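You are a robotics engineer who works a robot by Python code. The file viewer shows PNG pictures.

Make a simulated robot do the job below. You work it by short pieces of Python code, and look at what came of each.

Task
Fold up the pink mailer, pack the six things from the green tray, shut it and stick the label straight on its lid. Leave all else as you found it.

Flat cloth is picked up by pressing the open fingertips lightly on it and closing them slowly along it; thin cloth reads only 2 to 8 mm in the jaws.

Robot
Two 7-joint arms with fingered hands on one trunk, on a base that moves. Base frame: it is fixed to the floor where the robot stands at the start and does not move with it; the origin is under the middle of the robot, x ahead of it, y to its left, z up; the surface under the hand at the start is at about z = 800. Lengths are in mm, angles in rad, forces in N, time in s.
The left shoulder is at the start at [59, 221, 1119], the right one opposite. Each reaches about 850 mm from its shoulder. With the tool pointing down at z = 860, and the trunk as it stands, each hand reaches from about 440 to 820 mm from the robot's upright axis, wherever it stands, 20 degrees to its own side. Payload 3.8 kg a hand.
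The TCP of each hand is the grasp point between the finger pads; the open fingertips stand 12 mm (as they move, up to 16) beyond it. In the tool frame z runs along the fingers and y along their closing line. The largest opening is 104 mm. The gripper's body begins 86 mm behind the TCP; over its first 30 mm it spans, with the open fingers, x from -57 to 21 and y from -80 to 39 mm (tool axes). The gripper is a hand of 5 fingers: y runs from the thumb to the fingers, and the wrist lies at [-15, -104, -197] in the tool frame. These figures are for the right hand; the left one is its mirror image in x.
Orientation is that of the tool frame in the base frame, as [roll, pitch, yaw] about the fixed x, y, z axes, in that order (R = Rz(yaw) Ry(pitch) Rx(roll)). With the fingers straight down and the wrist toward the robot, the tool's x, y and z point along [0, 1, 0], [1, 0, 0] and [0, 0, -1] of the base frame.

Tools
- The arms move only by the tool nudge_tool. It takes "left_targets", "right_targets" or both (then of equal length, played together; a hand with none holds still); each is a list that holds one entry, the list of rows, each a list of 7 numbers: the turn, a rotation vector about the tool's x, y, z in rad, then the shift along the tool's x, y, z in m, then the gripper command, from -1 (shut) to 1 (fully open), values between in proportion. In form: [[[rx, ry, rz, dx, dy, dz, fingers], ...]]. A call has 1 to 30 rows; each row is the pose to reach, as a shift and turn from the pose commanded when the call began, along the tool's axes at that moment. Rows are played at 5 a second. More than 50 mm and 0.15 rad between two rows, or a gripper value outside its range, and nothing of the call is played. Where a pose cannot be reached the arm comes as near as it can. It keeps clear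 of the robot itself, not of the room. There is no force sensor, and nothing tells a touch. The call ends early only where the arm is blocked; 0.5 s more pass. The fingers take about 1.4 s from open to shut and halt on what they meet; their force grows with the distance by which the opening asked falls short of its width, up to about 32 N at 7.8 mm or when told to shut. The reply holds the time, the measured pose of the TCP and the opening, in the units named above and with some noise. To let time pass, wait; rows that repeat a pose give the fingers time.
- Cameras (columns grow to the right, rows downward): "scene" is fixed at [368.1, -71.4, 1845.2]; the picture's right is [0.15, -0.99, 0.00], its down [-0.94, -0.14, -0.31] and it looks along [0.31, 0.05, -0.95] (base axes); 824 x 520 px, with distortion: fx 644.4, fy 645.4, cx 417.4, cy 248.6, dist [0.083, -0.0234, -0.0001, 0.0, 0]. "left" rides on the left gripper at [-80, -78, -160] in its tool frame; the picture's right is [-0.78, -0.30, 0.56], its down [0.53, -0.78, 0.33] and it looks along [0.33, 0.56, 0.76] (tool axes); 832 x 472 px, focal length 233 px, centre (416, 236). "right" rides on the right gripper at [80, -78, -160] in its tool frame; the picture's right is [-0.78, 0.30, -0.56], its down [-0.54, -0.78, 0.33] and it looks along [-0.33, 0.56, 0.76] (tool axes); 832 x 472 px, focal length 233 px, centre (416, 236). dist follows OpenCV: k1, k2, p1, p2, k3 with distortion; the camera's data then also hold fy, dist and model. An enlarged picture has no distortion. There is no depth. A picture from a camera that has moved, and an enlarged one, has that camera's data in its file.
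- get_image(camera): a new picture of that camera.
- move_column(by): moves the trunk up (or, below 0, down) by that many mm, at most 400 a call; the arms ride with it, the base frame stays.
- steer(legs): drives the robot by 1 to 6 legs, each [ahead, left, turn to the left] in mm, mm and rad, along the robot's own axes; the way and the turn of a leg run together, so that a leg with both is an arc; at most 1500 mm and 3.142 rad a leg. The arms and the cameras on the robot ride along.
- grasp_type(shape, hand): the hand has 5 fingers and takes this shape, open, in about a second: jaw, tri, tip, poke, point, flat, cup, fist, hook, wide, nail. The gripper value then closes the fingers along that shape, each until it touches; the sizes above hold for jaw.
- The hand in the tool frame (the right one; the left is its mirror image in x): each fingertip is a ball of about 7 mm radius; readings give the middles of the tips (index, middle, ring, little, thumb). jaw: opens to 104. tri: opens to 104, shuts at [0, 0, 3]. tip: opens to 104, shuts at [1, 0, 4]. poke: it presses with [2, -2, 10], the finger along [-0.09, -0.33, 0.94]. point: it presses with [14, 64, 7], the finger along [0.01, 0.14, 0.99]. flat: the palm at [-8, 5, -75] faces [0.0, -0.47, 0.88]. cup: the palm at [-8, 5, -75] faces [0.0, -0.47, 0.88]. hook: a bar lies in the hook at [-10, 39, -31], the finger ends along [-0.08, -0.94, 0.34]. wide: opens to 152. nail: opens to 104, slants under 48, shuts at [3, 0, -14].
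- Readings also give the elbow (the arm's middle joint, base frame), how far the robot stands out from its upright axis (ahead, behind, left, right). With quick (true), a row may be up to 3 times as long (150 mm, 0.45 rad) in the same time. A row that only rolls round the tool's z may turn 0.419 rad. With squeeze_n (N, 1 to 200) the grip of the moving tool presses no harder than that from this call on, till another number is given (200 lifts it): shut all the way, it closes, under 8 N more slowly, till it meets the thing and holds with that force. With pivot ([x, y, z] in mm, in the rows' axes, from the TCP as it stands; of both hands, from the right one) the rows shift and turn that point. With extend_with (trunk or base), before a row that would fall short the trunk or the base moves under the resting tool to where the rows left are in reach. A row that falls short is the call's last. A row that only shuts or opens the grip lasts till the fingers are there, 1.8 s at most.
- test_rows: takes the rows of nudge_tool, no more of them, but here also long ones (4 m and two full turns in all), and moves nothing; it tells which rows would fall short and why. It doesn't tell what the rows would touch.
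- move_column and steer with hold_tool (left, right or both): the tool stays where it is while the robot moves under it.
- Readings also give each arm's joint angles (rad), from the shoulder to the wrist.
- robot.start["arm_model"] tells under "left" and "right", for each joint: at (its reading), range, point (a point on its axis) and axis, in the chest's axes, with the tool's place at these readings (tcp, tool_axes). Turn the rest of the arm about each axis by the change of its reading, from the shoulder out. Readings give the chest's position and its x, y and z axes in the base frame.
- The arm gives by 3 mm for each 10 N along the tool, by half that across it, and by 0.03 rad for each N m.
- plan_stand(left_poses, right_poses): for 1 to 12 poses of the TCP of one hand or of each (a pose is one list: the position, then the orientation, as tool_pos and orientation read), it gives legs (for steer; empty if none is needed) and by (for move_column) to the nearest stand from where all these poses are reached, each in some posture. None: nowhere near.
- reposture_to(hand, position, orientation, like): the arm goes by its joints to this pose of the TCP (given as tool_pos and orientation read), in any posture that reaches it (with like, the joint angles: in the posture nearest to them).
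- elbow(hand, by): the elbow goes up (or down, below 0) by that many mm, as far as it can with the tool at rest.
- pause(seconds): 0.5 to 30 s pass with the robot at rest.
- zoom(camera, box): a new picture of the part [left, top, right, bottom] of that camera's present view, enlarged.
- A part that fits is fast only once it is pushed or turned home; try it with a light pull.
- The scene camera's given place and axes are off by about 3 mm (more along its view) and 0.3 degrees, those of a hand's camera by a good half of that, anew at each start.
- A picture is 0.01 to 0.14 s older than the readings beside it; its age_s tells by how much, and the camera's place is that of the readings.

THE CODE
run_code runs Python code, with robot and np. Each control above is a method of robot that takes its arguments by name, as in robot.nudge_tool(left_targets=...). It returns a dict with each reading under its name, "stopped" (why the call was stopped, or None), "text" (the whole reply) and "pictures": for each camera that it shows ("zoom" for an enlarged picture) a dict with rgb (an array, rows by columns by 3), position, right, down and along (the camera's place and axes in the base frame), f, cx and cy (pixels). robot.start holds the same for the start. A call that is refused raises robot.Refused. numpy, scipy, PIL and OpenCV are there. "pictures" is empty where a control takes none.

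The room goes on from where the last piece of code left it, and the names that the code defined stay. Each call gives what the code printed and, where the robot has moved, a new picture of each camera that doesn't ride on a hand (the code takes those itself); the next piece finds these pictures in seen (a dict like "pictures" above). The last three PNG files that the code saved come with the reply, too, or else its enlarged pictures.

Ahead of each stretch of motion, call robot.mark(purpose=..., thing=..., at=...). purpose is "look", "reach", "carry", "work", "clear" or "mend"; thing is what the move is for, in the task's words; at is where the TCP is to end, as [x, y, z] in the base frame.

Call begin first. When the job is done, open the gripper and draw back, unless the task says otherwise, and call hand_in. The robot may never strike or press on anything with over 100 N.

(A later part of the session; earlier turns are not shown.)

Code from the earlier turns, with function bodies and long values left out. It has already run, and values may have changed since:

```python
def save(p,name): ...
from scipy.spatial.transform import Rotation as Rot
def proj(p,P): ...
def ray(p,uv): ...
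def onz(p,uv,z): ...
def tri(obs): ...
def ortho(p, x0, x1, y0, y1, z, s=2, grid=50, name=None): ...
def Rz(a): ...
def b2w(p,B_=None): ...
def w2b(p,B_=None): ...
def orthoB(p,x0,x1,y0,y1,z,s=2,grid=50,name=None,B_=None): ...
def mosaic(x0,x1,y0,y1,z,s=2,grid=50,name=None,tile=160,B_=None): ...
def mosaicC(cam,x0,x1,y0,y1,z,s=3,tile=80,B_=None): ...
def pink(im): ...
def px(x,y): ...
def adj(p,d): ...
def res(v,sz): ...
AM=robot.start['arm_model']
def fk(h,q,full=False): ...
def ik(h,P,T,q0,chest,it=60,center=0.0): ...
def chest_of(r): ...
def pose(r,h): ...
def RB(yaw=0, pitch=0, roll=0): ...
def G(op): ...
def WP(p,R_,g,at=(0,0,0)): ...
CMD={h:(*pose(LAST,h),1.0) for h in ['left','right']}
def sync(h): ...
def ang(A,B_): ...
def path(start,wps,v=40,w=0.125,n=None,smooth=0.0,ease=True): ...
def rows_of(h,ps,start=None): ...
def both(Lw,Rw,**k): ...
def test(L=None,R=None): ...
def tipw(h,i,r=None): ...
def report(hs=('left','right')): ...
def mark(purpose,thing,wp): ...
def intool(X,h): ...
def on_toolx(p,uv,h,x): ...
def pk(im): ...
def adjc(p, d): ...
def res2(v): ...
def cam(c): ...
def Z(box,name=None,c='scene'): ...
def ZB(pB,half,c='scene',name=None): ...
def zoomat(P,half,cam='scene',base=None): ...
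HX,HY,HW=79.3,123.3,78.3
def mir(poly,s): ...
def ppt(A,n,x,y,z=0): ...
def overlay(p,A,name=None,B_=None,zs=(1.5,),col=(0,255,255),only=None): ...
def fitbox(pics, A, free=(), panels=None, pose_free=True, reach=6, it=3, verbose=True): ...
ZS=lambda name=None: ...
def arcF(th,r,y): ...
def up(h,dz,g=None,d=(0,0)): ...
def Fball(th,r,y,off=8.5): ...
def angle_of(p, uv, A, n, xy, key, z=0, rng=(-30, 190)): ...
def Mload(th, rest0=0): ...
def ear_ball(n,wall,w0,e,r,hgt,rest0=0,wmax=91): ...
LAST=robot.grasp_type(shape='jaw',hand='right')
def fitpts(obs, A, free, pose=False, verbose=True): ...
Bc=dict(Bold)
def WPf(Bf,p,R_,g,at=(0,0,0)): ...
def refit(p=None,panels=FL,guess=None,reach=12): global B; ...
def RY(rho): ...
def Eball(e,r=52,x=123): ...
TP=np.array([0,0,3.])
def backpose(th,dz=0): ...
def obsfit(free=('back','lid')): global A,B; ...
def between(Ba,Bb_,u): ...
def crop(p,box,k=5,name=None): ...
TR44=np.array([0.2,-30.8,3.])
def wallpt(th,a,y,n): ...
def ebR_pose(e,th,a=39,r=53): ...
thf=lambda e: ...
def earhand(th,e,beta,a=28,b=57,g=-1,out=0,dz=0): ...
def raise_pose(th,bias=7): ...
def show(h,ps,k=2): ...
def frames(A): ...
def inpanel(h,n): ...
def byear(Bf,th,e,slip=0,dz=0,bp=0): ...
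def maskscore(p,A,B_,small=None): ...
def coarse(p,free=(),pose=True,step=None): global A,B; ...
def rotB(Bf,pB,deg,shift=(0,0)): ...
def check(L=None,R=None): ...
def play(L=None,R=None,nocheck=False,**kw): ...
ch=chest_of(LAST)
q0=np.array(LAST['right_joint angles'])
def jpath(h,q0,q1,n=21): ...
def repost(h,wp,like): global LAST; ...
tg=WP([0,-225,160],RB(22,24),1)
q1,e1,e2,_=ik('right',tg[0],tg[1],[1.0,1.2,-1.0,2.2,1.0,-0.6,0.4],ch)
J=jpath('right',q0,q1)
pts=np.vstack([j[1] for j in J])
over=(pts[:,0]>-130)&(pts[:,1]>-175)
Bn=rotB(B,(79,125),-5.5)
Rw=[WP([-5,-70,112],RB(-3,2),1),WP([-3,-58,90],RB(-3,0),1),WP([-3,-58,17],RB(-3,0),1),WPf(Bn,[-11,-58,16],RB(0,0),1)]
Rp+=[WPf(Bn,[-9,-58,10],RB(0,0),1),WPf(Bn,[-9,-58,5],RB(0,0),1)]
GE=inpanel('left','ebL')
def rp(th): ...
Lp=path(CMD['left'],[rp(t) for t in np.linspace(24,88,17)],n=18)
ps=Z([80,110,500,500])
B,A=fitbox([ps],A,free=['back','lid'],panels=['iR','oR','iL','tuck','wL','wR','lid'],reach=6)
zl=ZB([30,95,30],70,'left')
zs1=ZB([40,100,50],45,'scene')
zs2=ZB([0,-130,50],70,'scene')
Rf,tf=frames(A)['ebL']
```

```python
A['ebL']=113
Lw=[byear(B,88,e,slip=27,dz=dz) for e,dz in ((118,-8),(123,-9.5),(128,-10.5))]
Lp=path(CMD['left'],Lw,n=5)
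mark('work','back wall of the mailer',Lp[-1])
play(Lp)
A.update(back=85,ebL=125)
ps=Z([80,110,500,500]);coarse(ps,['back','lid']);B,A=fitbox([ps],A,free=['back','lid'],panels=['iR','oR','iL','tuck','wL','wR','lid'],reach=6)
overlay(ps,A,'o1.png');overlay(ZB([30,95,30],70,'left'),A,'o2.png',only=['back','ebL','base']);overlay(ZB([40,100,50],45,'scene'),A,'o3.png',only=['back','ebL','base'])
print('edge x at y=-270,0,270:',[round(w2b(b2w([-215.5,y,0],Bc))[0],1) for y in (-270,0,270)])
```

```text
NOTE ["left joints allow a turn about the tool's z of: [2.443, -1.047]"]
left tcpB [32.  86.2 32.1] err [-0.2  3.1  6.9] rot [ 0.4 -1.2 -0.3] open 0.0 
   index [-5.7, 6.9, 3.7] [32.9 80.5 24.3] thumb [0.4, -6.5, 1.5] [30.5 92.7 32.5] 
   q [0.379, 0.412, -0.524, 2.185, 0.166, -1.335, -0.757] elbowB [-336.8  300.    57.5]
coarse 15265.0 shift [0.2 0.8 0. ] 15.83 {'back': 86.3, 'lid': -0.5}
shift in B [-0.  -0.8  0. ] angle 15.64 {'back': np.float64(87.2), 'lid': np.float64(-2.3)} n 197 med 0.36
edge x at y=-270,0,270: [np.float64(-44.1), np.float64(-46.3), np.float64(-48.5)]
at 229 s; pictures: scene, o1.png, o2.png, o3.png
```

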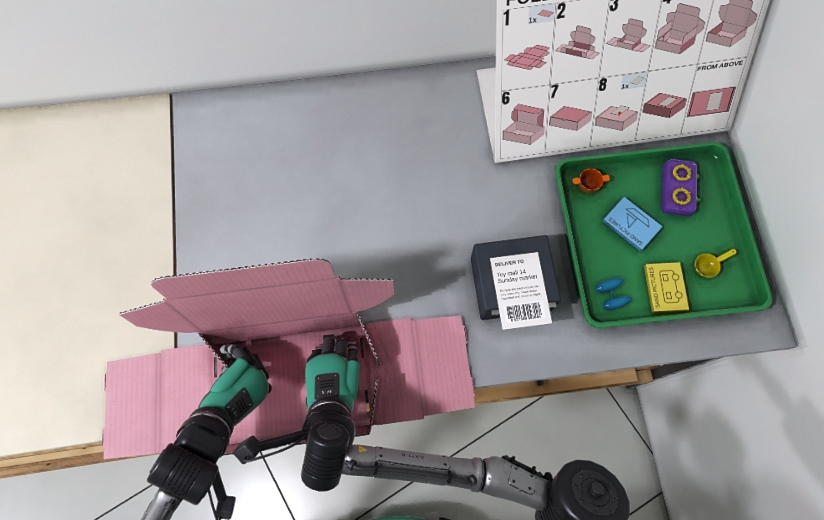

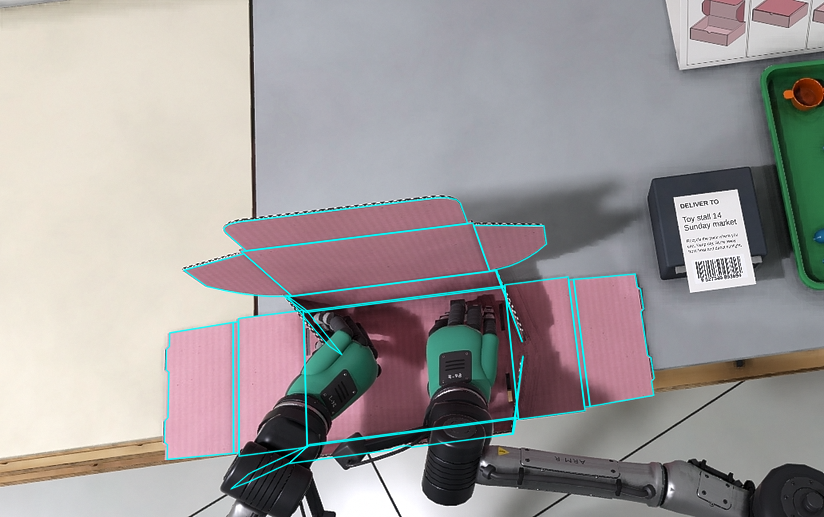

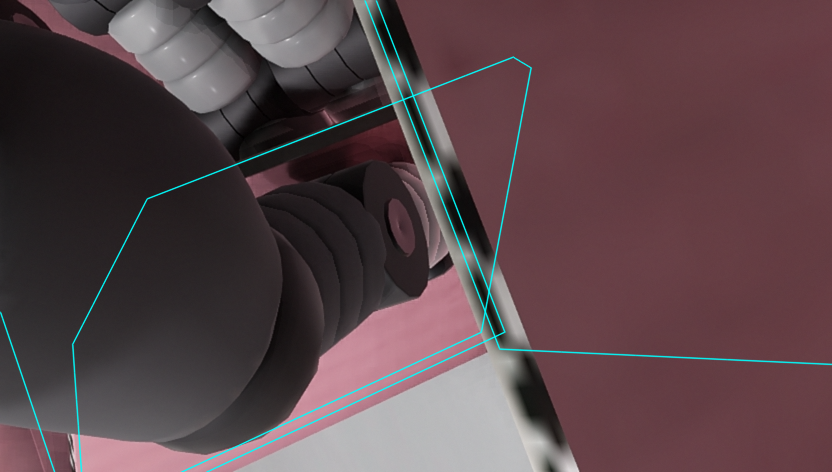

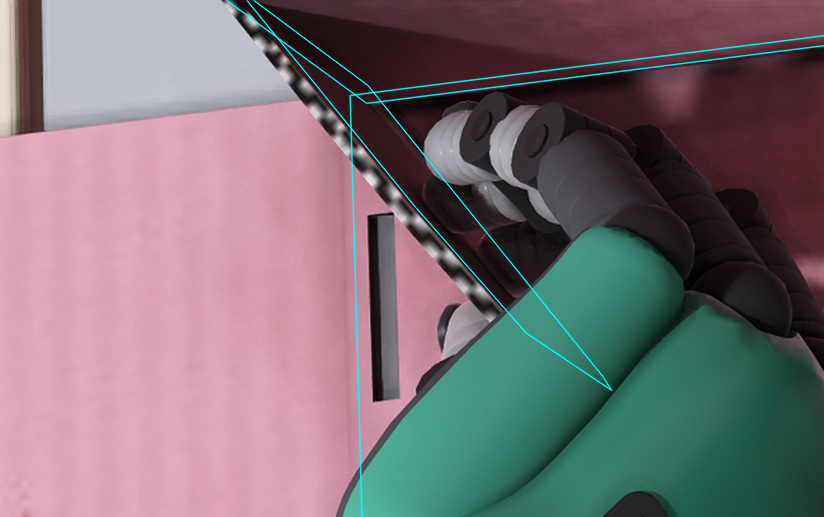

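```python
import inspect
print(B); print(A)
print(CMD)
print({k:(v if k not in('pictures','text') else '') for k,v in LAST.items()})
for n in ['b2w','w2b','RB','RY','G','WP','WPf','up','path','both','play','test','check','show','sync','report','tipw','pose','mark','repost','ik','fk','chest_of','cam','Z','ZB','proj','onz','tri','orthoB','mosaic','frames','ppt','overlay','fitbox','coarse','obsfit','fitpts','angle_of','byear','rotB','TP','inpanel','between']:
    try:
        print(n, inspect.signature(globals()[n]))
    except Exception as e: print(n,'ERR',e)
p=Z([80,110,500,500])
```

```text
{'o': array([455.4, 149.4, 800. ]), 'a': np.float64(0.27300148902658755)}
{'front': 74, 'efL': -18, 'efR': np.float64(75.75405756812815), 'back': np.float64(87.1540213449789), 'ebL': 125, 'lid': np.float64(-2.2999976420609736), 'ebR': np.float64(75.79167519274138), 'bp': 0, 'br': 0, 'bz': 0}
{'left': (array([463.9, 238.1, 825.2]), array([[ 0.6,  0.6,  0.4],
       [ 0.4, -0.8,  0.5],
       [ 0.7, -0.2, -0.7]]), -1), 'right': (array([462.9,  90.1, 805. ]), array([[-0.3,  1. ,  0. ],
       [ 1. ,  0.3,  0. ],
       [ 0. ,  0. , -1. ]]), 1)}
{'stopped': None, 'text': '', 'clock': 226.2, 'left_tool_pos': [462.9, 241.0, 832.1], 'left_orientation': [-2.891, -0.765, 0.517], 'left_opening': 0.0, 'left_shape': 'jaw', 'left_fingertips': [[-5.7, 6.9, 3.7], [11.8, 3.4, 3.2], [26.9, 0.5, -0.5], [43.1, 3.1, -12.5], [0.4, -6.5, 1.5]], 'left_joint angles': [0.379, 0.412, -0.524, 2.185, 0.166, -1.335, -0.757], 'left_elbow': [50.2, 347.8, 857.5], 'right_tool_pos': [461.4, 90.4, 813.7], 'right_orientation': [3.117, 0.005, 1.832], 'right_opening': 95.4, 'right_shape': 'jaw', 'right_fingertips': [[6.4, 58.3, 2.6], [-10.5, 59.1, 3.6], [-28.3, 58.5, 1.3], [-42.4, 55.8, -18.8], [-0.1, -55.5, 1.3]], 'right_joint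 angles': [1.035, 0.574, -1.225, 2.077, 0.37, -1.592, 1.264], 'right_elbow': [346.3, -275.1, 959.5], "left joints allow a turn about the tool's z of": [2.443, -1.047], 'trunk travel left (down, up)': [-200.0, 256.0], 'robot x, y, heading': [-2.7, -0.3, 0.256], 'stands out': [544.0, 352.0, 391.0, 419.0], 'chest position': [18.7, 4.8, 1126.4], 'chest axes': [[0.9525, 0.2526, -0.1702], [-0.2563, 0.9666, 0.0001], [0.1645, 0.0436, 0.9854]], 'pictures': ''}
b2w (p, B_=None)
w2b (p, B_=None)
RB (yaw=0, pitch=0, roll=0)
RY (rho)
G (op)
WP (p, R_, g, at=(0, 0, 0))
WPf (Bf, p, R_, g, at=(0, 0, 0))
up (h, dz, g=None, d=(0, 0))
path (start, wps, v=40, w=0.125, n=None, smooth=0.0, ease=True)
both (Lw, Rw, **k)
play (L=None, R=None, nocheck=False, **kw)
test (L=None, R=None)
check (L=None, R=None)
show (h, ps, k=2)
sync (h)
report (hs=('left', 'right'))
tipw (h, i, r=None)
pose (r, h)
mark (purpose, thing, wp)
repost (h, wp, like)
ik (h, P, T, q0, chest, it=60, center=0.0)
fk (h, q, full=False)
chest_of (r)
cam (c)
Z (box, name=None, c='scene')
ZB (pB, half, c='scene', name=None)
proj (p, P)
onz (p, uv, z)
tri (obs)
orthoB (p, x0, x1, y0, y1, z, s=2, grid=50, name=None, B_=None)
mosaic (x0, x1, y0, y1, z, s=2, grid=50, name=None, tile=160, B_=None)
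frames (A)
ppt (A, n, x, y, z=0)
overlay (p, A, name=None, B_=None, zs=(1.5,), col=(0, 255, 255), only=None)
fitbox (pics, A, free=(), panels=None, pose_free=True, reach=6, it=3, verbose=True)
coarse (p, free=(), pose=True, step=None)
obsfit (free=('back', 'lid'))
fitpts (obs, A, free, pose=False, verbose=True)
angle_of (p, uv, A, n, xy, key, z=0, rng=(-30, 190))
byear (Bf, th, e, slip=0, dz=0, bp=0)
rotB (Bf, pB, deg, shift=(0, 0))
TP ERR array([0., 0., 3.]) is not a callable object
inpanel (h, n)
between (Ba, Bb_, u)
at 231 s; pictures: 472_zoom.png
```

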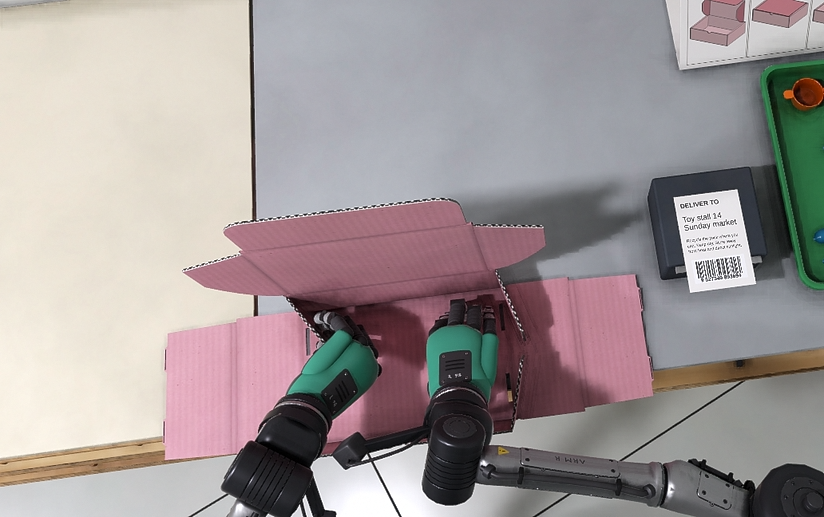

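```python
import inspect
report()
ps=obsfit()
overlay(ps,A,'ov.png')
pr=cam('right');overlay(pr,A,'r.png')
pl=cam('left');overlay(pl,A,'l.png')
print(AM['right']['range'])
```

```text
left tcpB [31.9 86.2 32.1] err [-0.2  3.1  6.9] rot [ 0.4 -1.2 -0.3] open 0.0 
   index [-5.7, 6.9, 3.7] [32.9 80.5 24.3] thumb [0.4, -6.5, 1.5] [30.5 92.7 32.5] 
   q [0.379, 0.412, -0.524, 2.185, 0.166, -1.335, -0.757] elbowB [-336.7  300.3   57.5]
right tcpB [-10.1 -58.5  13.7] err [-1.4  0.7  8.7] rot [-0.3 -1.4 -0.6] open 95.4 
   index [6.4, 58.3, 2.6] [ 48.3 -52.8  12.5] thumb [-0.1, -55.5, 1.3] [-65.6 -57.9  11. ] 
   q [1.035, 0.574, -1.225, 2.077, 0.37, -1.592, 1.264] elbowB [-219.5 -379.4  159.5]
shift in B [ 0.  -0.3  0. ] angle 15.63 {'back': np.float64(87.8), 'lid': np.float64(-2.1)} n 205 med 0.41
[[-1.15192, 2.96706], [-0.40143, 2.56563], [-2.56563, 2.56563], [0.03491, 2.51327], [-2.86234, 2.86234], [-2.00713, 2.00713], [-3.00197, 3.00197]]
at 236 s; pictures: ov.png, r.png, l.png
```

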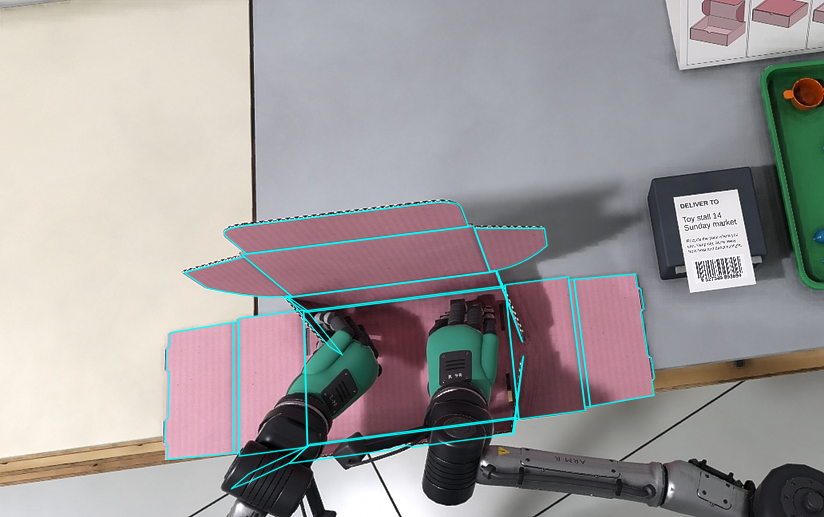

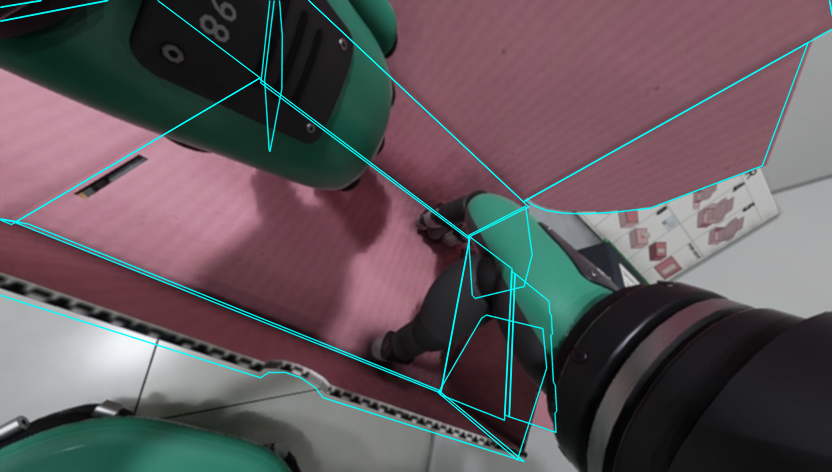

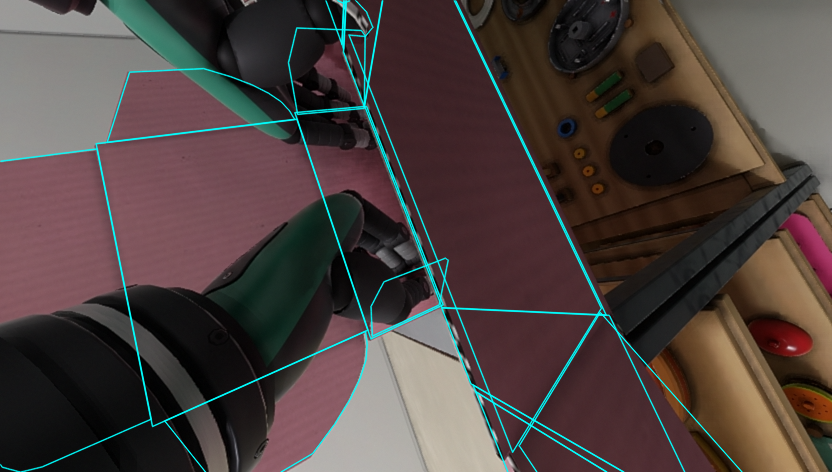

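```python
def side_ball(h,tho,tau,r,x,off=8.5,Aq=None):
    s='R' if h=='right' else 'L';sg=-1 if h=='right' else 1
    Aq={**(Aq or {}),'o'+s:tho,'s'+s:tau/2,'i'+s:tau/2}
    return ppt(Aq,'i'+s,x,sg*(208.2+r),-off)
g44=G(44)
wR=[up('right',45,G(90),d=(0,0)),
    WP([-14,-72,105],RB(8,0),G(75)),
    WP([-25,-160,118],RB(35,4),G(55)),
    WP([-45,-245,80],RB(60,20),g44),
    WP([-63,-299,12],RB(67,33),g44,TR44),
    WP([-63,-298,-14],RB(67,33),g44,TR44)]
Rp=path(CMD['right'],wR,smooth=0.8)
show('right',Rp,2)
# later poses
seq=[(10,8,60,33,67),(25,22,58,32,70),(40,40,55,28,76),(55,58,52,22,82),(68,75,49,14,88),(80,90,46,6,90),(86,97,44,0,90)]
w2=[WP(side_ball('right',a,b,r,-12),RB(yw,pt),g44,TR44) for a,b,r,pt,yw in seq]
print([side_ball('right',a,b,r,-12).round(0) for a,b,r,pt,yw in seq])
show('right',Rp+w2+[WP([-12,-108,80],RB(90,15),0),WP([-12,-120,30],RB(90,0),0)],1)
pz=ZB([-50,-270,0],60,name='z.png')
im=orthoB(pz,-100,20,-340,-200,1.5,s=5,grid=20,name='o.png')
```

```text
[ -9.  -59.3  17.2] wrist [-113.5  -74.2  214.5] elb [-219.5 -381.4  160.4] cam [-86.9  20.8 177.2] [1.04, 0.57, -1.21, 2.07, 0.41, -1.59, 1.24] 0.2
[-12.6 -71.1  84.5] wrist [-115.   -96.6  281.7] elb [-212.  -396.6  186.3] cam [-98.4   0.5 244.5] [1.13, 0.63, -1.1, 2.17, 0.59, -1.64, 1.12] 0.0
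[ -18.6 -108.9  110.2] wrist [-117.3 -160.1  304.2] elb [-245.4 -448.1  208.6] cam [-122.8  -61.3  268.2] [1.11, 0.85, -0.98, 2.27, 0.79, -1.45, 0.86] 0.0
[ -24.7 -153.8  114.5] wrist [-114.3 -230.6  304.5] elb [-298.5 -495.   236.2] cam [-142.3 -135.4  269.1] [1.04, 1.1, -0.88, 2.3, 1.05, -1.16, 0.5] 0.0
[ -33.3 -195.4  102.1] wrist [-118.4 -306.8  276.4] elb [-363.4 -527.   276.8] cam [-163.4 -216.4  246.1] [0.89, 1.39, -0.82, 2.28, 1.39, -0.75, 0.04] 0.0
[ -42.7 -235.2   81.9] wrist [-116.2 -379.4  236.3] elb [-397.1 -535.1  309.5] cam [-176.6 -297.1  209.8] [0.75, 1.56, -0.84, 2.16, 2.1, -0.54, -0.85] 0.0
[ -50.7 -266.5   41.8] wrist [-115.4 -443.8  161.6] elb [-399.4 -534.9  301.4] cam [-184.7 -366.5  142.5] [0.46, 1.55, -0.75, 1.94, 2.81, -0.67, -1.74] 0.2
[ -53.4 -275.8    5.3] wrist [-115.8 -461.   113.7] elb [-401.6 -529.9  262.3] cam [-186.6 -385.    97. ] [0.17, 1.42, -0.5, 1.81, 2.8, -0.77, -1.86] 0.3
[array([ -12., -267.,   27.]), array([ -12., -245.,   75.]), array([ -12., -205.,  110.]), array([ -12., -157.,  123.]), array([ -12., -117.,  117.]), array([-12., -89., 100.]), array([-12., -80.,  91.])]
[ -9.  -59.3  17.2] wrist [-113.5  -74.2  214.5] elb [-219.5 -381.4  160.4] cam [-86.9  20.8 177.2] [1.04, 0.57, -1.21, 2.07, 0.41, -1.59, 1.24] 0.2
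[-10.1 -62.2  51.3] wrist [-114.4  -77.7  248.5] elb [-212.3 -382.6  171.3] cam [-88.5  17.4 211.3] [1.09, 0.58, -1.16, 2.11, 0.48, -1.66, 1.22] 0.0
[-12.6 -71.1  84.5] wrist [-115.   -96.6  281.7] elb [-212.  -396.6  186.3] cam [-98.4   0.5 244.5] [1.13, 0.63, -1.1, 2.17, 0.59, -1.64, 1.12] 0.0
[-15.7 -87.5 103.4] wrist [-116.5 -125.2  299.4] elb [-223.4 -419.9  198.2] cam [-110.6  -26.7  262.7] [1.14, 0.72, -1.04, 2.22, 0.69, -1.57, 1.0] 0.0
[ -18.6 -108.9  110.2] wrist [-117.3 -160.1  304.2] elb [-245.4 -448.1  208.6] cam [-122.8  -61.3  268.2] [1.11, 0.85, -0.98, 2.27, 0.79, -1.45, 0.86] 0.0
[ -21.5 -131.5  113.5] wrist [-116.5 -195.8  305.5] elb [-271.5 -473.9  221.2] cam [-133.3  -98.1  269.9] [1.08, 0.98, -0.93, 2.29, 0.91, -1.31, 0.69] 0.0
[ -24.7 -153.8  114.5] wrist [-114.3 -230.6  304.5] elb [-298.5 -495.   236.2] cam [-142.3 -135.4  269.1] [1.04, 1.1, -0.88, 2.3, 1.05, -1.16, 0.5] 0.0
[ -28.7 -175.   110.2] wrist [-116.4 -268.6  293.5] elb [-332.3 -514.2  254.7] cam [-153.2 -175.5  260.5] [0.97, 1.25, -0.84, 2.3, 1.19, -0.96, 0.31] 0.1
[ -33.3 -195.4  102.1] wrist [-118.4 -306.8  276.4] elb [-363.4 -527.   276.8] cam [-163.4 -216.4  246.1] [0.89, 1.39, -0.82, 2.28, 1.39, -0.75, 0.04] 0.0
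[ -38.1 -215.6   92.9] wrist [-118.4 -344.   257.6] elb [-385.2 -533.1  297. ] cam [-171.3 -257.2  229.4] [0.82, 1.5, -0.83, 2.23, 1.69, -0.59, -0.35] 0.0
[ -42.7 -235.2   81.9] wrist [-116.2 -379.4  236.3] elb [-397.1 -535.1  309.5] cam [-176.6 -297.1  209.8] [0.75, 1.56, -0.84, 2.16, 2.1, -0.54, -0.85] 0.0
[ -47.1 -252.6   65.3] wrist [-115.6 -413.6  204.7] elb [-401.8 -535.6  312.9] cam [-181.1 -334.2  181.3] [0.7, 1.58, -0.89, 2.06, 2.51, -0.57, -1.35] 0.0
[ -50.7 -266.5   41.8] wrist [-115.4 -443.8  161.6] elb [-399.4 -534.9  301.4] cam [-184.7 -366.5  142.5] [0.46, 1.55, -0.75, 1.94, 2.81, -0.67, -1.74] 0.2
[ -52.8 -274.    15.4] wrist [-115.  -459.4  123.9] elb [-401.4 -531.4  270. ] cam [-186.1 -383.2  107.1] [0.17, 1.45, -0.49, 1.84, 2.81, -0.76, -1.85] 0.0
[ -53.4 -275.8    5.3] wrist [-115.8 -461.   113.7] elb [-401.6 -529.9  262.3] cam [-186.6 -385.    97. ] [0.17, 1.42, -0.5, 1.81, 2.8, -0.77, -1.86] 0.3
[  -2.4 -244.3   46.4] wrist [ -64.8 -429.7  154.9] elb [-374.4 -516.8  226.2] cam [-135.6 -353.5  138.1] [0.45, 1.26, -0.56, 1.78, 2.48, -0.79, -1.49] 0.2
[  -3.4 -222.4   93.9] wrist [ -55.3 -408.9  205.9] elb [-364.3 -518.4  237.6] cam [-130.2 -336.9  188.3] [0.58, 1.28, -0.59, 1.86, 2.4, -0.83, -1.32] 0.1
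[  -5.6 -179.6  127.3] wrist [ -35.7 -362.5  252.5] elb [-331.1 -506.5  229.4] cam [-118.  -299.9  232. ] [0.81, 1.17, -0.68, 1.89, 2.2, -0.93, -1.07] 0.2
[  -8.  -129.4  137.7] wrist [ -16.8 -300.5  281.5] elb [-284.9 -481.6  219.7] cam [-105.6 -249.2  256.8] [1.01, 1.01, -0.8, 1.89, 2.0, -1.05, -0.88] 0.0
[-10.8 -87.8 127.1] wrist [  -1.  -237.3  293.3] elb [-241.5 -449.1  217.2] cam [ -94.7 -199.4  263.5] [1.15, 0.85, -0.92, 1.84, 1.84, -1.16, -0.77] 0.1
[-11.8 -59.1 106.6] wrist [   3.2 -183.5  291.9] elb [-213.  -421.2  219.4] cam [ -91.8 -153.4  257.6] [1.24, 0.73, -1.03, 1.8, 1.7, -1.22, -0.67] 0.0
[-11.8 -49.1  93.6] wrist [   3.3 -153.5  290.8] elb [-198.5 -405.   223.6] cam [ -91.8 -127.1  253.6] [1.29, 0.66, -1.1, 1.78, 1.61, -1.26, -0.6] 0.0
[ -12. -108.   80.] wrist [   3.1 -259.9  243.5] elb [-258.1 -457.   205.8] cam [ -92.  -224.8  214.4] [1.06, 0.89, -0.94, 1.8, 1.89, -1.13, -0.95] 0.0
[ -12. -120.   30.] wrist [   3.  -224.4  227.3] elb [-241.1 -444.8  209.6] cam [ -92. -198.  190.] [1.14, 0.84, -1.09, 1.78, 1.65, -1.19, -0.82] 0.1
at 238 s; pictures: z.png, o.png
```

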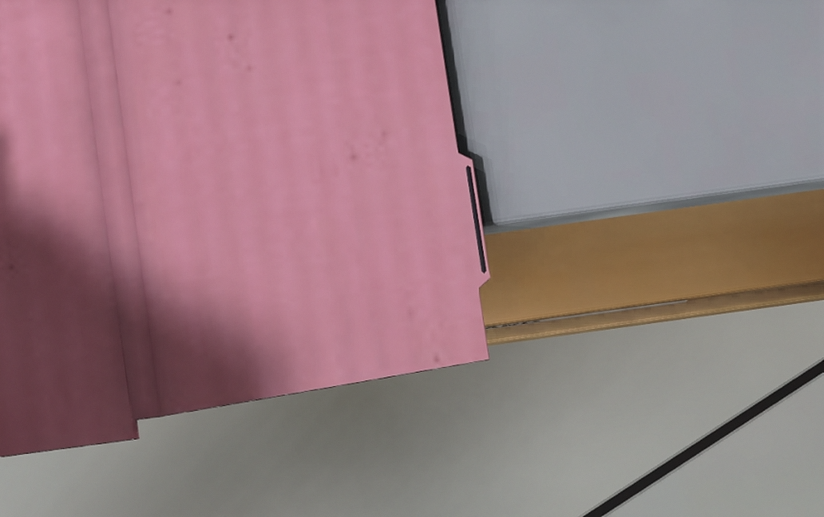

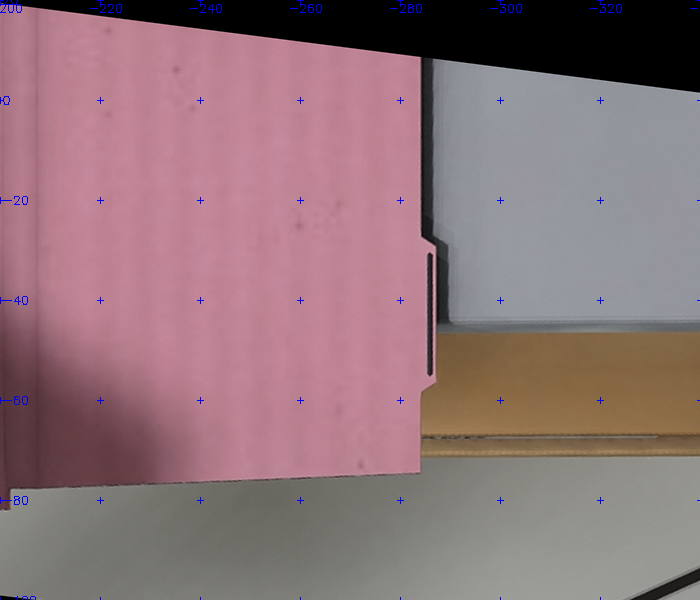

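```python
for yw,pt in [(67,28),(75,28),(75,32),(80,32),(85,33)]:
    wR=[up('right',45,G(90),d=(0,0)),
    WP([-14,-72,105],RB(10,0),G(75)),
    WP([-25,-160,118],RB(45,2),G(55)),
    WP([-45,-245,80],RB(yw-3,15),g44),
    WP([-63,-299,12],RB(yw,pt),g44,TR44),
    WP([-63,-298,-14],RB(yw,pt),g44,TR44)]
    Rp=path(CMD['right'],wR,smooth=0.8)
    print(yw,pt,len(Rp));show('right',Rp,6)
    T=RB(yw,pt)
    tcp=np.array([-22,-262,12])-T@TR44
    print(' body corner',tcp+T@[-57,-80,-86],tcp+T@[-57,-80,-116],'little',tcp+T@[-43,30,-15])
```

```text
67 28 15
[ -9.  -59.3  17.2] wrist [-113.5  -74.2  214.5] elb [-219.6 -381.3  160.4] cam [-86.9  20.8 177.2] [1.04, 0.57, -1.21, 2.07, 0.41, -1.59, 1.24] 0.2
[ -22.  -135.9  114.2] wrist [-102.3 -211.7  308.7] elb [-276.2 -479.3  227.2] cam [-135.  -118.4  272.3] [1.09, 1.01, -0.91, 2.25, 1.06, -1.24, 0.48] 0.0
[ -50.  -264.4   41.8] wrist [-107.3 -431.9  178.5] elb [-396.2 -534.5  299.2] cam [-178.4 -357.4  155.6] [0.59, 1.54, -0.83, 1.97, 2.59, -0.67, -1.52] 0.0
[ -52.7 -274.3    3.1] wrist [-111.2 -450.3  128.2] elb [-392.  -532.   279.7] cam [-182.6 -375.6  107.8] [0.53, 1.48, -0.87, 1.85, 2.75, -0.71, -1.78] 0.2
 body corner [  -2.6 -362.8   67.5] [  -8.1 -375.8   94. ] little [  35.4 -237.2   56.4]
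75 28 16
[ -9.  -59.3  17.2] wrist [-113.5  -74.2  214.5] elb [-219.6 -381.3  160.4] cam [-86.9  20.8 177.2] [1.04, 0.57, -1.21, 2.07, 0.41, -1.59, 1.24] 0.2
[ -22.  -135.7  114.2] wrist [-102.3 -211.4  308.7] elb [-276.  -479.2  227.1] cam [-135.  -118.   272.4] [1.09, 1.01, -0.91, 2.25, 1.06, -1.24, 0.48] 0.0
[ -47.3 -249.6   67. ] wrist [ -80.3 -405.7  223.9] elb [-379.6 -530.6  281.4] cam [-160.2 -342.5  196.3] [0.71, 1.44, -0.76, 1.98, 2.25, -0.85, -1.19] 0.1
[ -56.1 -273.1    3.1] wrist [ -89.5 -455.5  128.2] elb [-383.1 -527.3  259.2] cam [-170.7 -391.5  107.8] [0.52, 1.39, -0.79, 1.77, 2.61, -0.89, -1.73] 0.2
 body corner [  11.2 -359.1   67.5] [   7.5 -372.7   94. ] little [  31.4 -229.5   56.4]
75 32 17
[ -9.  -59.3  16.8] wrist [-113.5  -74.2  214.1] elb [-219.6 -381.3  160.3] cam [-86.9  20.8 176.8] [1.04, 0.57, -1.21, 2.07, 0.41, -1.59, 1.24] 0.2
[ -21.6 -132.5  113.8] wrist [-103.4 -206.4  308.5] elb [-272.7 -476.3  225.2] cam [-134.  -112.3  272.1] [1.09, 0.99, -0.92, 2.25, 1.03, -1.26, 0.51] 0.0
[ -45.  -242.7   76.2] wrist [ -77.7 -392.   239.6] elb [-374.5 -529.4  278.8] cam [-157.2 -329.2  210.4] [0.76, 1.42, -0.76, 2.0, 2.15, -0.87, -1.06] 0.1
[ -56.5 -274.4    4.9] wrist [ -91.9 -464.7  116.7] elb [-384.  -526.7  255.9] cam [-172.8 -399.4   99.2] [0.49, 1.39, -0.79, 1.73, 2.71, -0.92, -1.82] 0.2
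 body corner [  10.2 -362.7   61.4] [   6.1 -378.    86.8] little [  30.6 -232.6   59.5]
80 32 17
[ -9.  -59.3  17.3] wrist [-113.5  -74.2  214.6] elb [-219.5 -381.4  160.5] cam [-86.9  20.8 177.3] [1.04, 0.57, -1.21, 2.07, 0.41, -1.59, 1.24] 0.2
[ -22.2 -137.1  114.4] wrist [-101.9 -213.7  308.9] elb [-277.4 -480.4  228. ] cam [-135.4 -120.7  272.5] [1.09, 1.01, -0.91, 2.25, 1.07, -1.23, 0.46] 0.0
[ -44.9 -241.5   77.7] wrist [ -66.  -391.8  242. ] elb [-365.6 -526.2  268.9] cam [-150.  -335.1  212.8] [0.78, 1.37, -0.76, 1.96, 2.14, -0.96, -1.1] 0.1
[ -58.5 -273.9    4.9] wrist [ -77.3 -466.6  116.7] elb [-376.8 -522.1  242. ] cam [-163.5 -408.6   99.2] [0.51, 1.33, -0.76, 1.68, 2.63, -1.04, -1.79] 0.2
 body corner [  18.9 -359.5   61.4] [  16.1 -375.1   86.8] little [  27.8 -228.1   59.5]
85 33 18
[ -9.  -59.3  17.2] wrist [-113.5  -74.2  214.5] elb [-219.6 -381.3  160.4] cam [-86.9  20.8 177.2] [1.04, 0.57, -1.21, 2.07, 0.41, -1.59, 1.24] 0.2
[ -22.  -135.7  114.3] wrist [-102.3 -211.4  308.8] elb [-276.  -479.2  227.1] cam [-135.  -118.1  272.4] [1.09, 1.01, -0.91, 2.25, 1.06, -1.24, 0.48] 0.0
[ -41.7 -230.4   85.8] wrist [ -61.3 -375.7  254.8] elb [-355.9 -522.8  262.5] cam [-145.4 -319.2  225.3] [0.83, 1.33, -0.76, 1.98, 2.06, -0.99, -0.98] 0.0
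[ -60.7 -273.9    5.3] wrist [ -62.7 -469.4  113.8] elb [-368.3 -516.1  227.6] cam [-153.7 -418.9   97. ] [0.54, 1.26, -0.74, 1.61, 2.58, -1.16, -1.79] 0.2
 body corner [  27.2 -356.4   59.8] [  25.7 -372.7   85. ] little [  24.6 -224.7   60.2]
at 238 s; pictures: none, as the robot has not moved
```

```python
yw,pt=75,32
wR=[up('right',45,G(90),d=(0,0)),
    WP([-14,-72,105],RB(10,0),G(75)),
    WP([-25,-160,118],RB(45,2),G(55)),
    WP([-45,-245,80],RB(yw-3,15),g44),
    WP([-63,-301,14],RB(yw,pt),g44,TR44)]
Rp=path(CMD['right'],wR,smooth=0.8)
mark('reach','pink mailer: right side panel',wR[-1])
play(R=Rp);report(['left'])
ps=obsfit()
overlay(ps,A,'ov.png')
pr=cam('right');overlay(pr,A,'r.png',only=['iR','oR','ebR','efR'])
```

```text
NOTE ["right joints allow a turn about the tool's z of: [0.175, -2.094]"]
right tcpB [ -59.4 -279.7   32. ] err [-2.9 -2.3 -0.9] rot [-0.4 -0.1 -0.5] open 44.1 
   index [6.1, 28.8, 3.9] [ -58.2 -252.4   43.8] thumb [0.0, -29.9, 2.6] [ -65.8 -302.9   14.1] 
   q [0.469, 1.466, -0.731, 1.794, 2.758, -0.916, -1.798] elbowB [-390.9 -532.7  277.4]
left tcpB [32.4 83.2 30.7] err [ 0.4 -0.2  5.5] rot [ 0.4 -0.8 -0.2] open 0.0 
   index [-5.7, 6.9, 3.7] [33.3 77.5 22.9] thumb [0.5, -6.2, 1.5] [31.1 89.5 31.1] 
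   q [0.379, 0.408, -0.525, 2.183, 0.166, -1.339, -0.754] elbowB [-332.   300.9   58.6]
shift in B [-0.3  0.5  0. ] angle 15.56 {'back': np.float64(88.3), 'lid': np.float64(-2.0)} n 190 med 0.28
at 242 s; pictures: scene, ov.png, r.png
```

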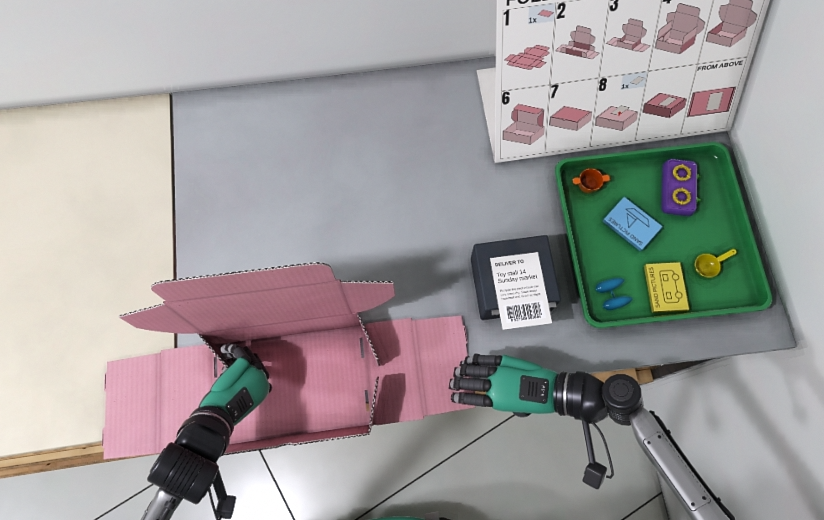

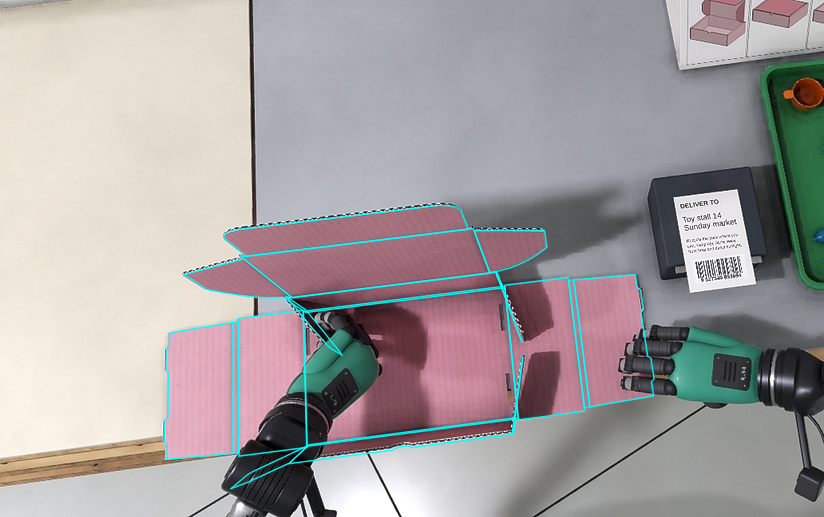

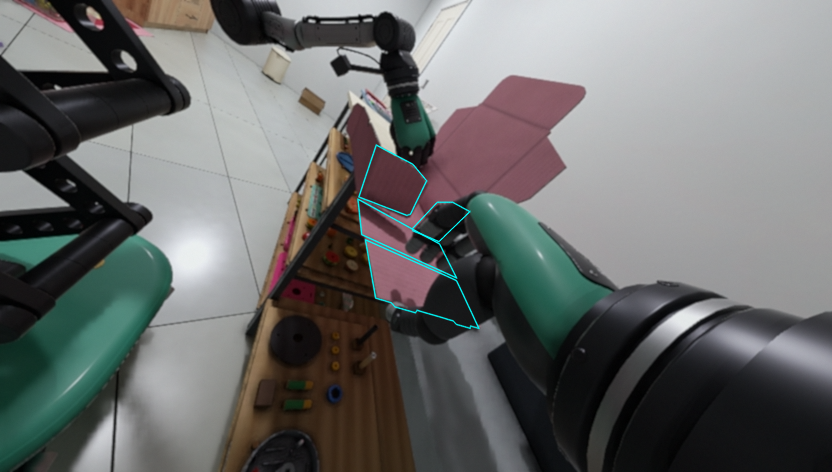

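```python
T=RB(75,32)
wR=[WP([-61,-297,-12],T,g44,TR44),WP([-60,-290,-15],T,g44,TR44),WP([-60,-274,-13],T,g44,TR44),WP([-58,-269,10],T,g44,TR44),WP([-22,-264,17],T,g44,TR44)]
Rp=path(CMD['right'],wR,v=14,smooth=0.5)
mark('work','pink mailer: right side panel',wR[-1])
play(R=Rp);report(['left'])
ps=Z([80,110,500,500])
pr=cam('right')
A2={**A,'oR':6,'sR':3,'iR':3}
overlay(ps,A2,'ov.png');overlay(pr,A2,'r.png',only=['iR','oR','ebR','efR'])
```

```text
NOTE ["right joints allow a turn about the tool's z of: [0.698, -2.269]"]
right tcpB [ -15.9 -242.2   35.9] err [-0.5 -1.9  0. ] rot [-0.4 -0.1 -0.5] open 44.1 
   index [6.1, 28.8, 3.9] [ -14.7 -215.    47.7] thumb [0.6, -29.8, 3.5] [ -22.8 -264.8   17.3] 
   q [0.653, 1.283, -0.794, 1.737, 2.545, -0.897, -1.59] elbowB [-360.9 -516.7  238.3]
left tcpB [32.7 83.1 30.4] err [0.5 0.2 5.2] rot [ 0.4 -0.8 -0.2] open 0.0 
   index [-5.7, 6.9, 3.7] [33.6 77.4 22.6] thumb [0.5, -6.2, 1.5] [31.4 89.4 30.8] 
   q [0.38, 0.408, -0.524, 2.185, 0.168, -1.342, -0.754] elbowB [-333.   298.8   55.2]
at 244 s; pictures: scene, ov.png, r.png
```

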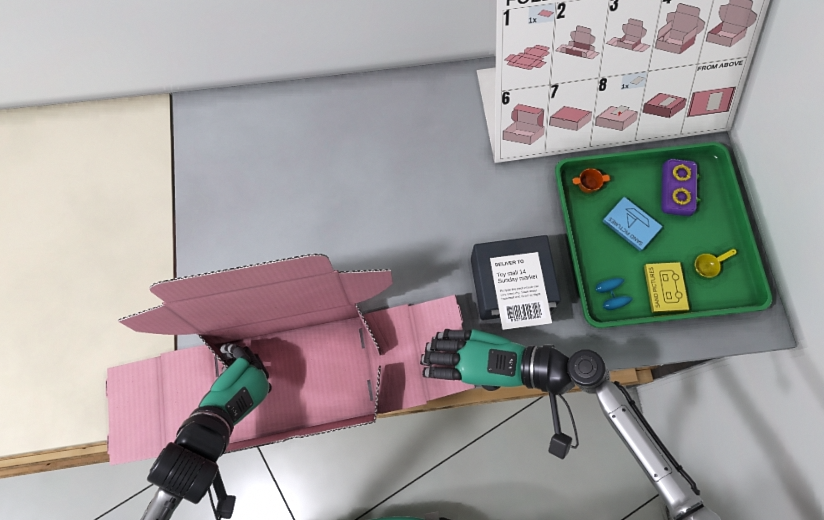

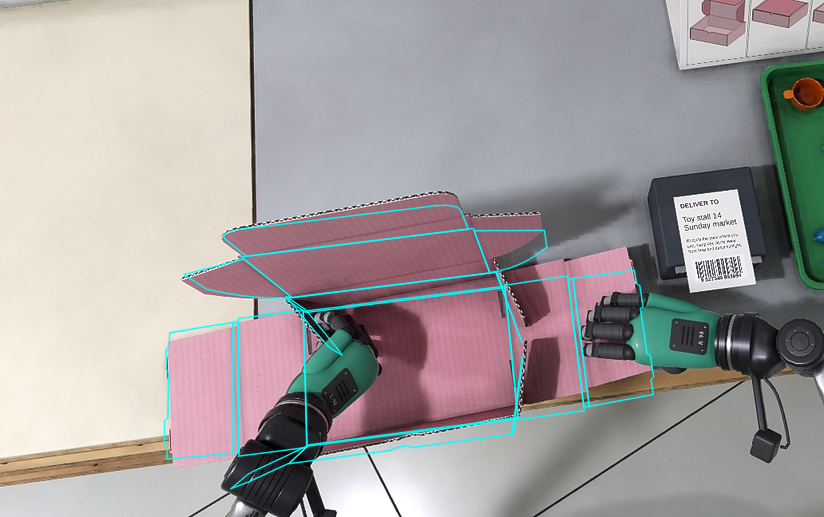

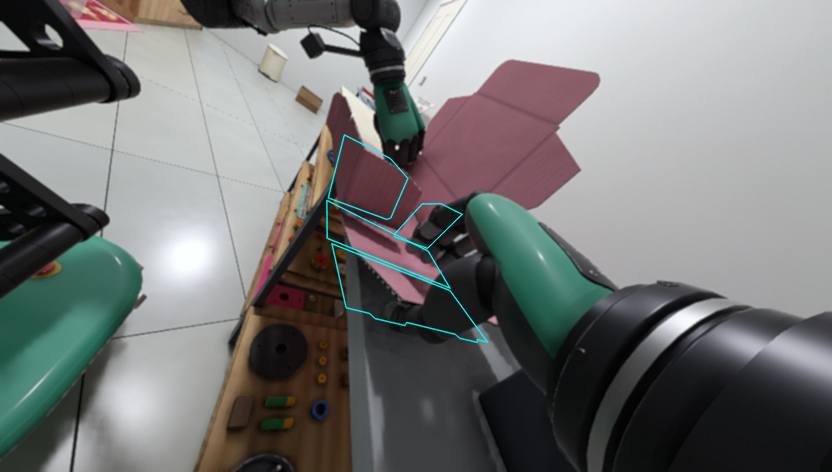

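```python
B0_=dict(B)
A.update(oR=8,sR=3,iR=3)
B=rotB(B,[32,85],4.2) if True else B
ps=Z([80,110,500,500]);pr=cam('right')
B,A=fitbox([ps,pr],A,free=['back','lid','oR','sR','br'],panels=['iR','oR','iL','oL','tuck','wL','wR','lid'],reach=10,it=5)
overlay(ps,A,'ov.png')
pz=ZB([-20,-230,20],150,'right');overlay(pz,A,'r.png',only=['iR','oR','ebR','efR'])
print(w2b(tipw('right',4)))
```

```text
shift in B [ 2.3 -3.2  0. ] angle 19.37 {'back': np.float64(89.7), 'lid': np.float64(-3.0), 'oR': np.float64(8.1), 'sR': np.float64(12.8), 'br': np.float64(0.2)} n 306 med 0.17
[ -48.8 -257.    17.3]
at 244 s; pictures: ov.png, r.png
```

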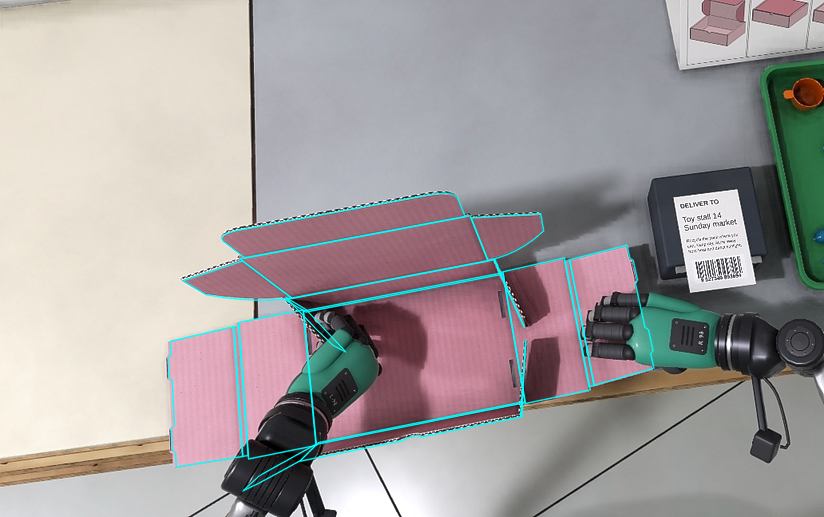

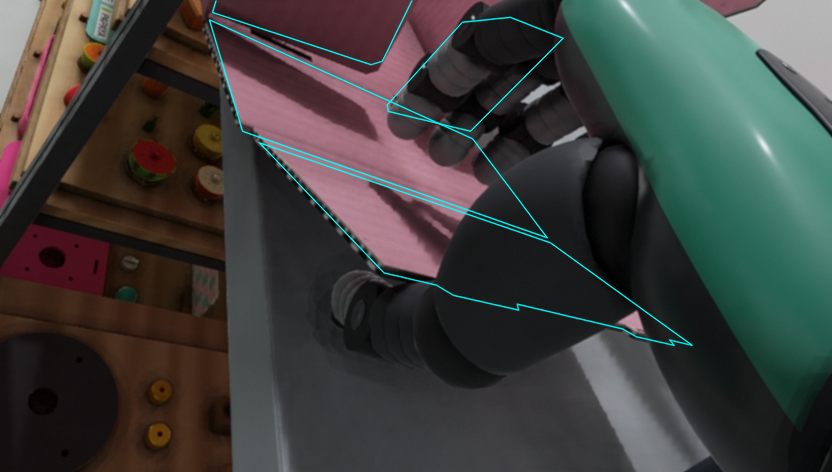

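```python
def THB(op): return np.array([0.2,-(op/2+7.7),3.0])
def FNG(op): return np.array([-2.0,(op/2+7.0),3.8])   # between index and middle
seq=[(18,28,49,32,73,44),(33,43,47,29,76,44),(48,56,44,23,80,46)]
wR=[WP(side_ball('right',a,b,r,-49),RB(yw,pt),G(op),THB(op)) for a,b,r,pt,yw,op in seq]
Rp=path(CMD['right'],wR,v=18,smooth=0.6)
mark('work','pink mailer: right side panel',wR[-1])
play(R=Rp);report(['left'])
A.update(oR=48,sR=28,iR=28)
ps=Z([80,110,500,500]);pr=cam('right')
overlay(ps,A,'ov.png')
pz=ZB([-30,-160,60],170,'right');overlay(pz,A,'r.png',only=['iR','oR','ebR','efR'])
```

```text
NOTE ["right joints allow a turn about the tool's z of: [3.316, -2.443]"]
right tcpB [ -46.1 -148.2  125.4] err [-2.   0.2 -0.2] rot [-0.3  0.1 -0.2] open 45.8 
   index [6.0, 30.9, 4.2] [ -46.7 -117.4  133.4] thumb [-0.9, -31.7, 3.2] [ -50.2 -175.9  110.2] 
   q [1.016, 1.159, -0.878, 1.927, 2.159, -1.0, -1.031] elbowB [-350.8 -476.8  242.1]
left tcpB [29.4 86.5 30.6] err [0.2 0.1 5.4] rot [ 0.4 -0.7  0.1] open 0.0 
   index [-5.7, 6.9, 3.7] [30.  80.7 22.8] thumb [0.5, -6.2, 1.5] [28.5 92.8 31. ] 
   q [0.38, 0.407, -0.525, 2.183, 0.164, -1.344, -0.752] elbowB [-322.8  325.3   54.5]
at 246 s; pictures: scene, ov.png, r.png
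```

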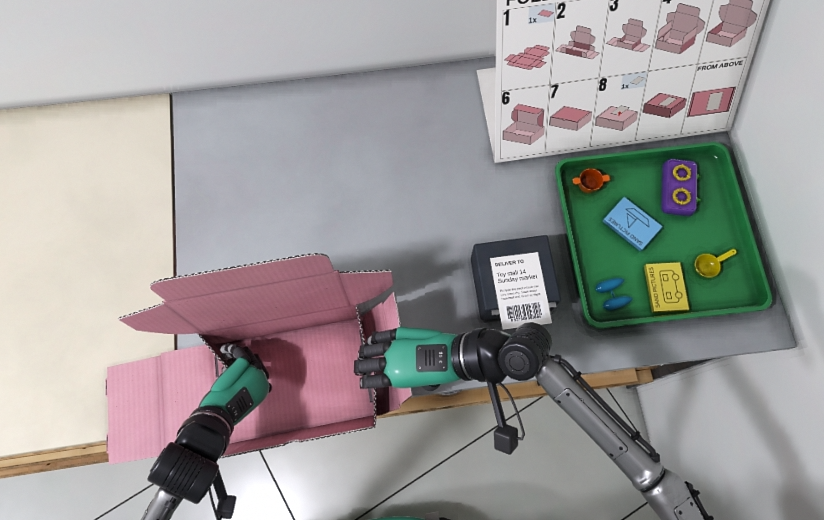

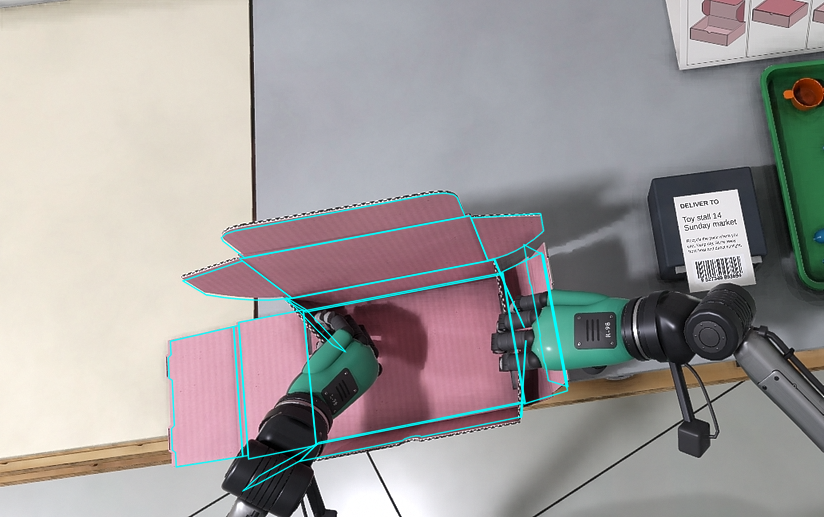

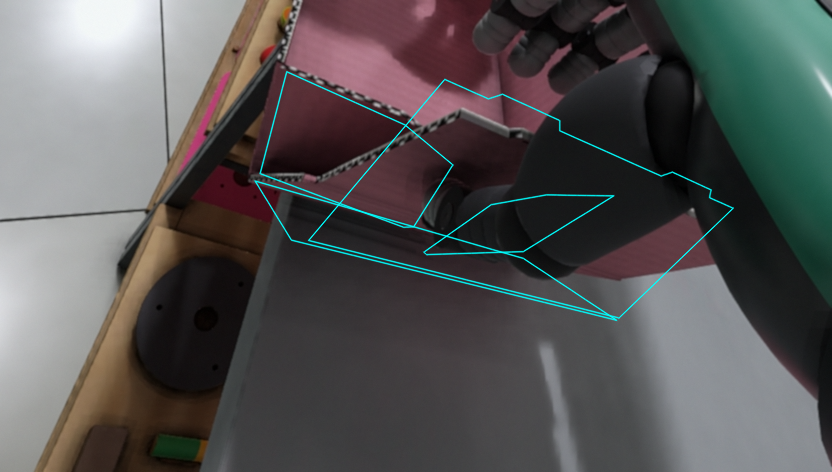

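```python
A=fitpts([(pz,np.array([461,113]),'iR',(-73.5,-284.5)),(pz,np.array([317,180]),'iR',(-76.5,-208.2)),(ps,np.array([546,243]),'iR',(73.5,-284.5))],{**A,'iR':12},['oR','sR'])
def side_state(h):
    s='R' if h=='right' else 'L';sg=-1 if h=='right' else 1
    R_,t=frames(A)['i'+s]
    out={}
    for nm,i in (('thumb',4),('index',0),('middle',1),('ring',2)):
        q=R_.T@(w2b(tipw(h,i))-t);out[nm]=(round(q[0],1),round(sg*q[1]-208.2,1),round(-q[2],1))
    print('outer',round(A['o'+s],1),'tau',round(A['s'+s]+A['i'+s],1),'(x,r,off)',out)
side_state('right')
overlay(pz,A,'r.png',only=['iR','oR','ebR','efR'])
pz2=ZB([20,-140,60],70);overlay(pz2,A,'z.png',only=['iR','oR'])
```

```text
{'oR': 62.9, 'sR': 1.1} shift [0. 0. 0.] 19.37 res [ 2.6  2.2  4.7  2.1 -2.5 -5.9]
outer 62.9 tau 13.1 (x,r,off) {'thumb': (np.float64(-50.2), np.float64(34.5), np.float64(6.3)), 'index': (np.float64(-46.7), np.float64(43.2), np.float64(-56.0)), 'middle': (np.float64(-30.6), np.float64(43.9), np.float64(-52.2)), 'ring': (np.float64(-13.4), np.float64(47.5), np.float64(-49.1))}
at 246 s; pictures: r.png, z.png
```

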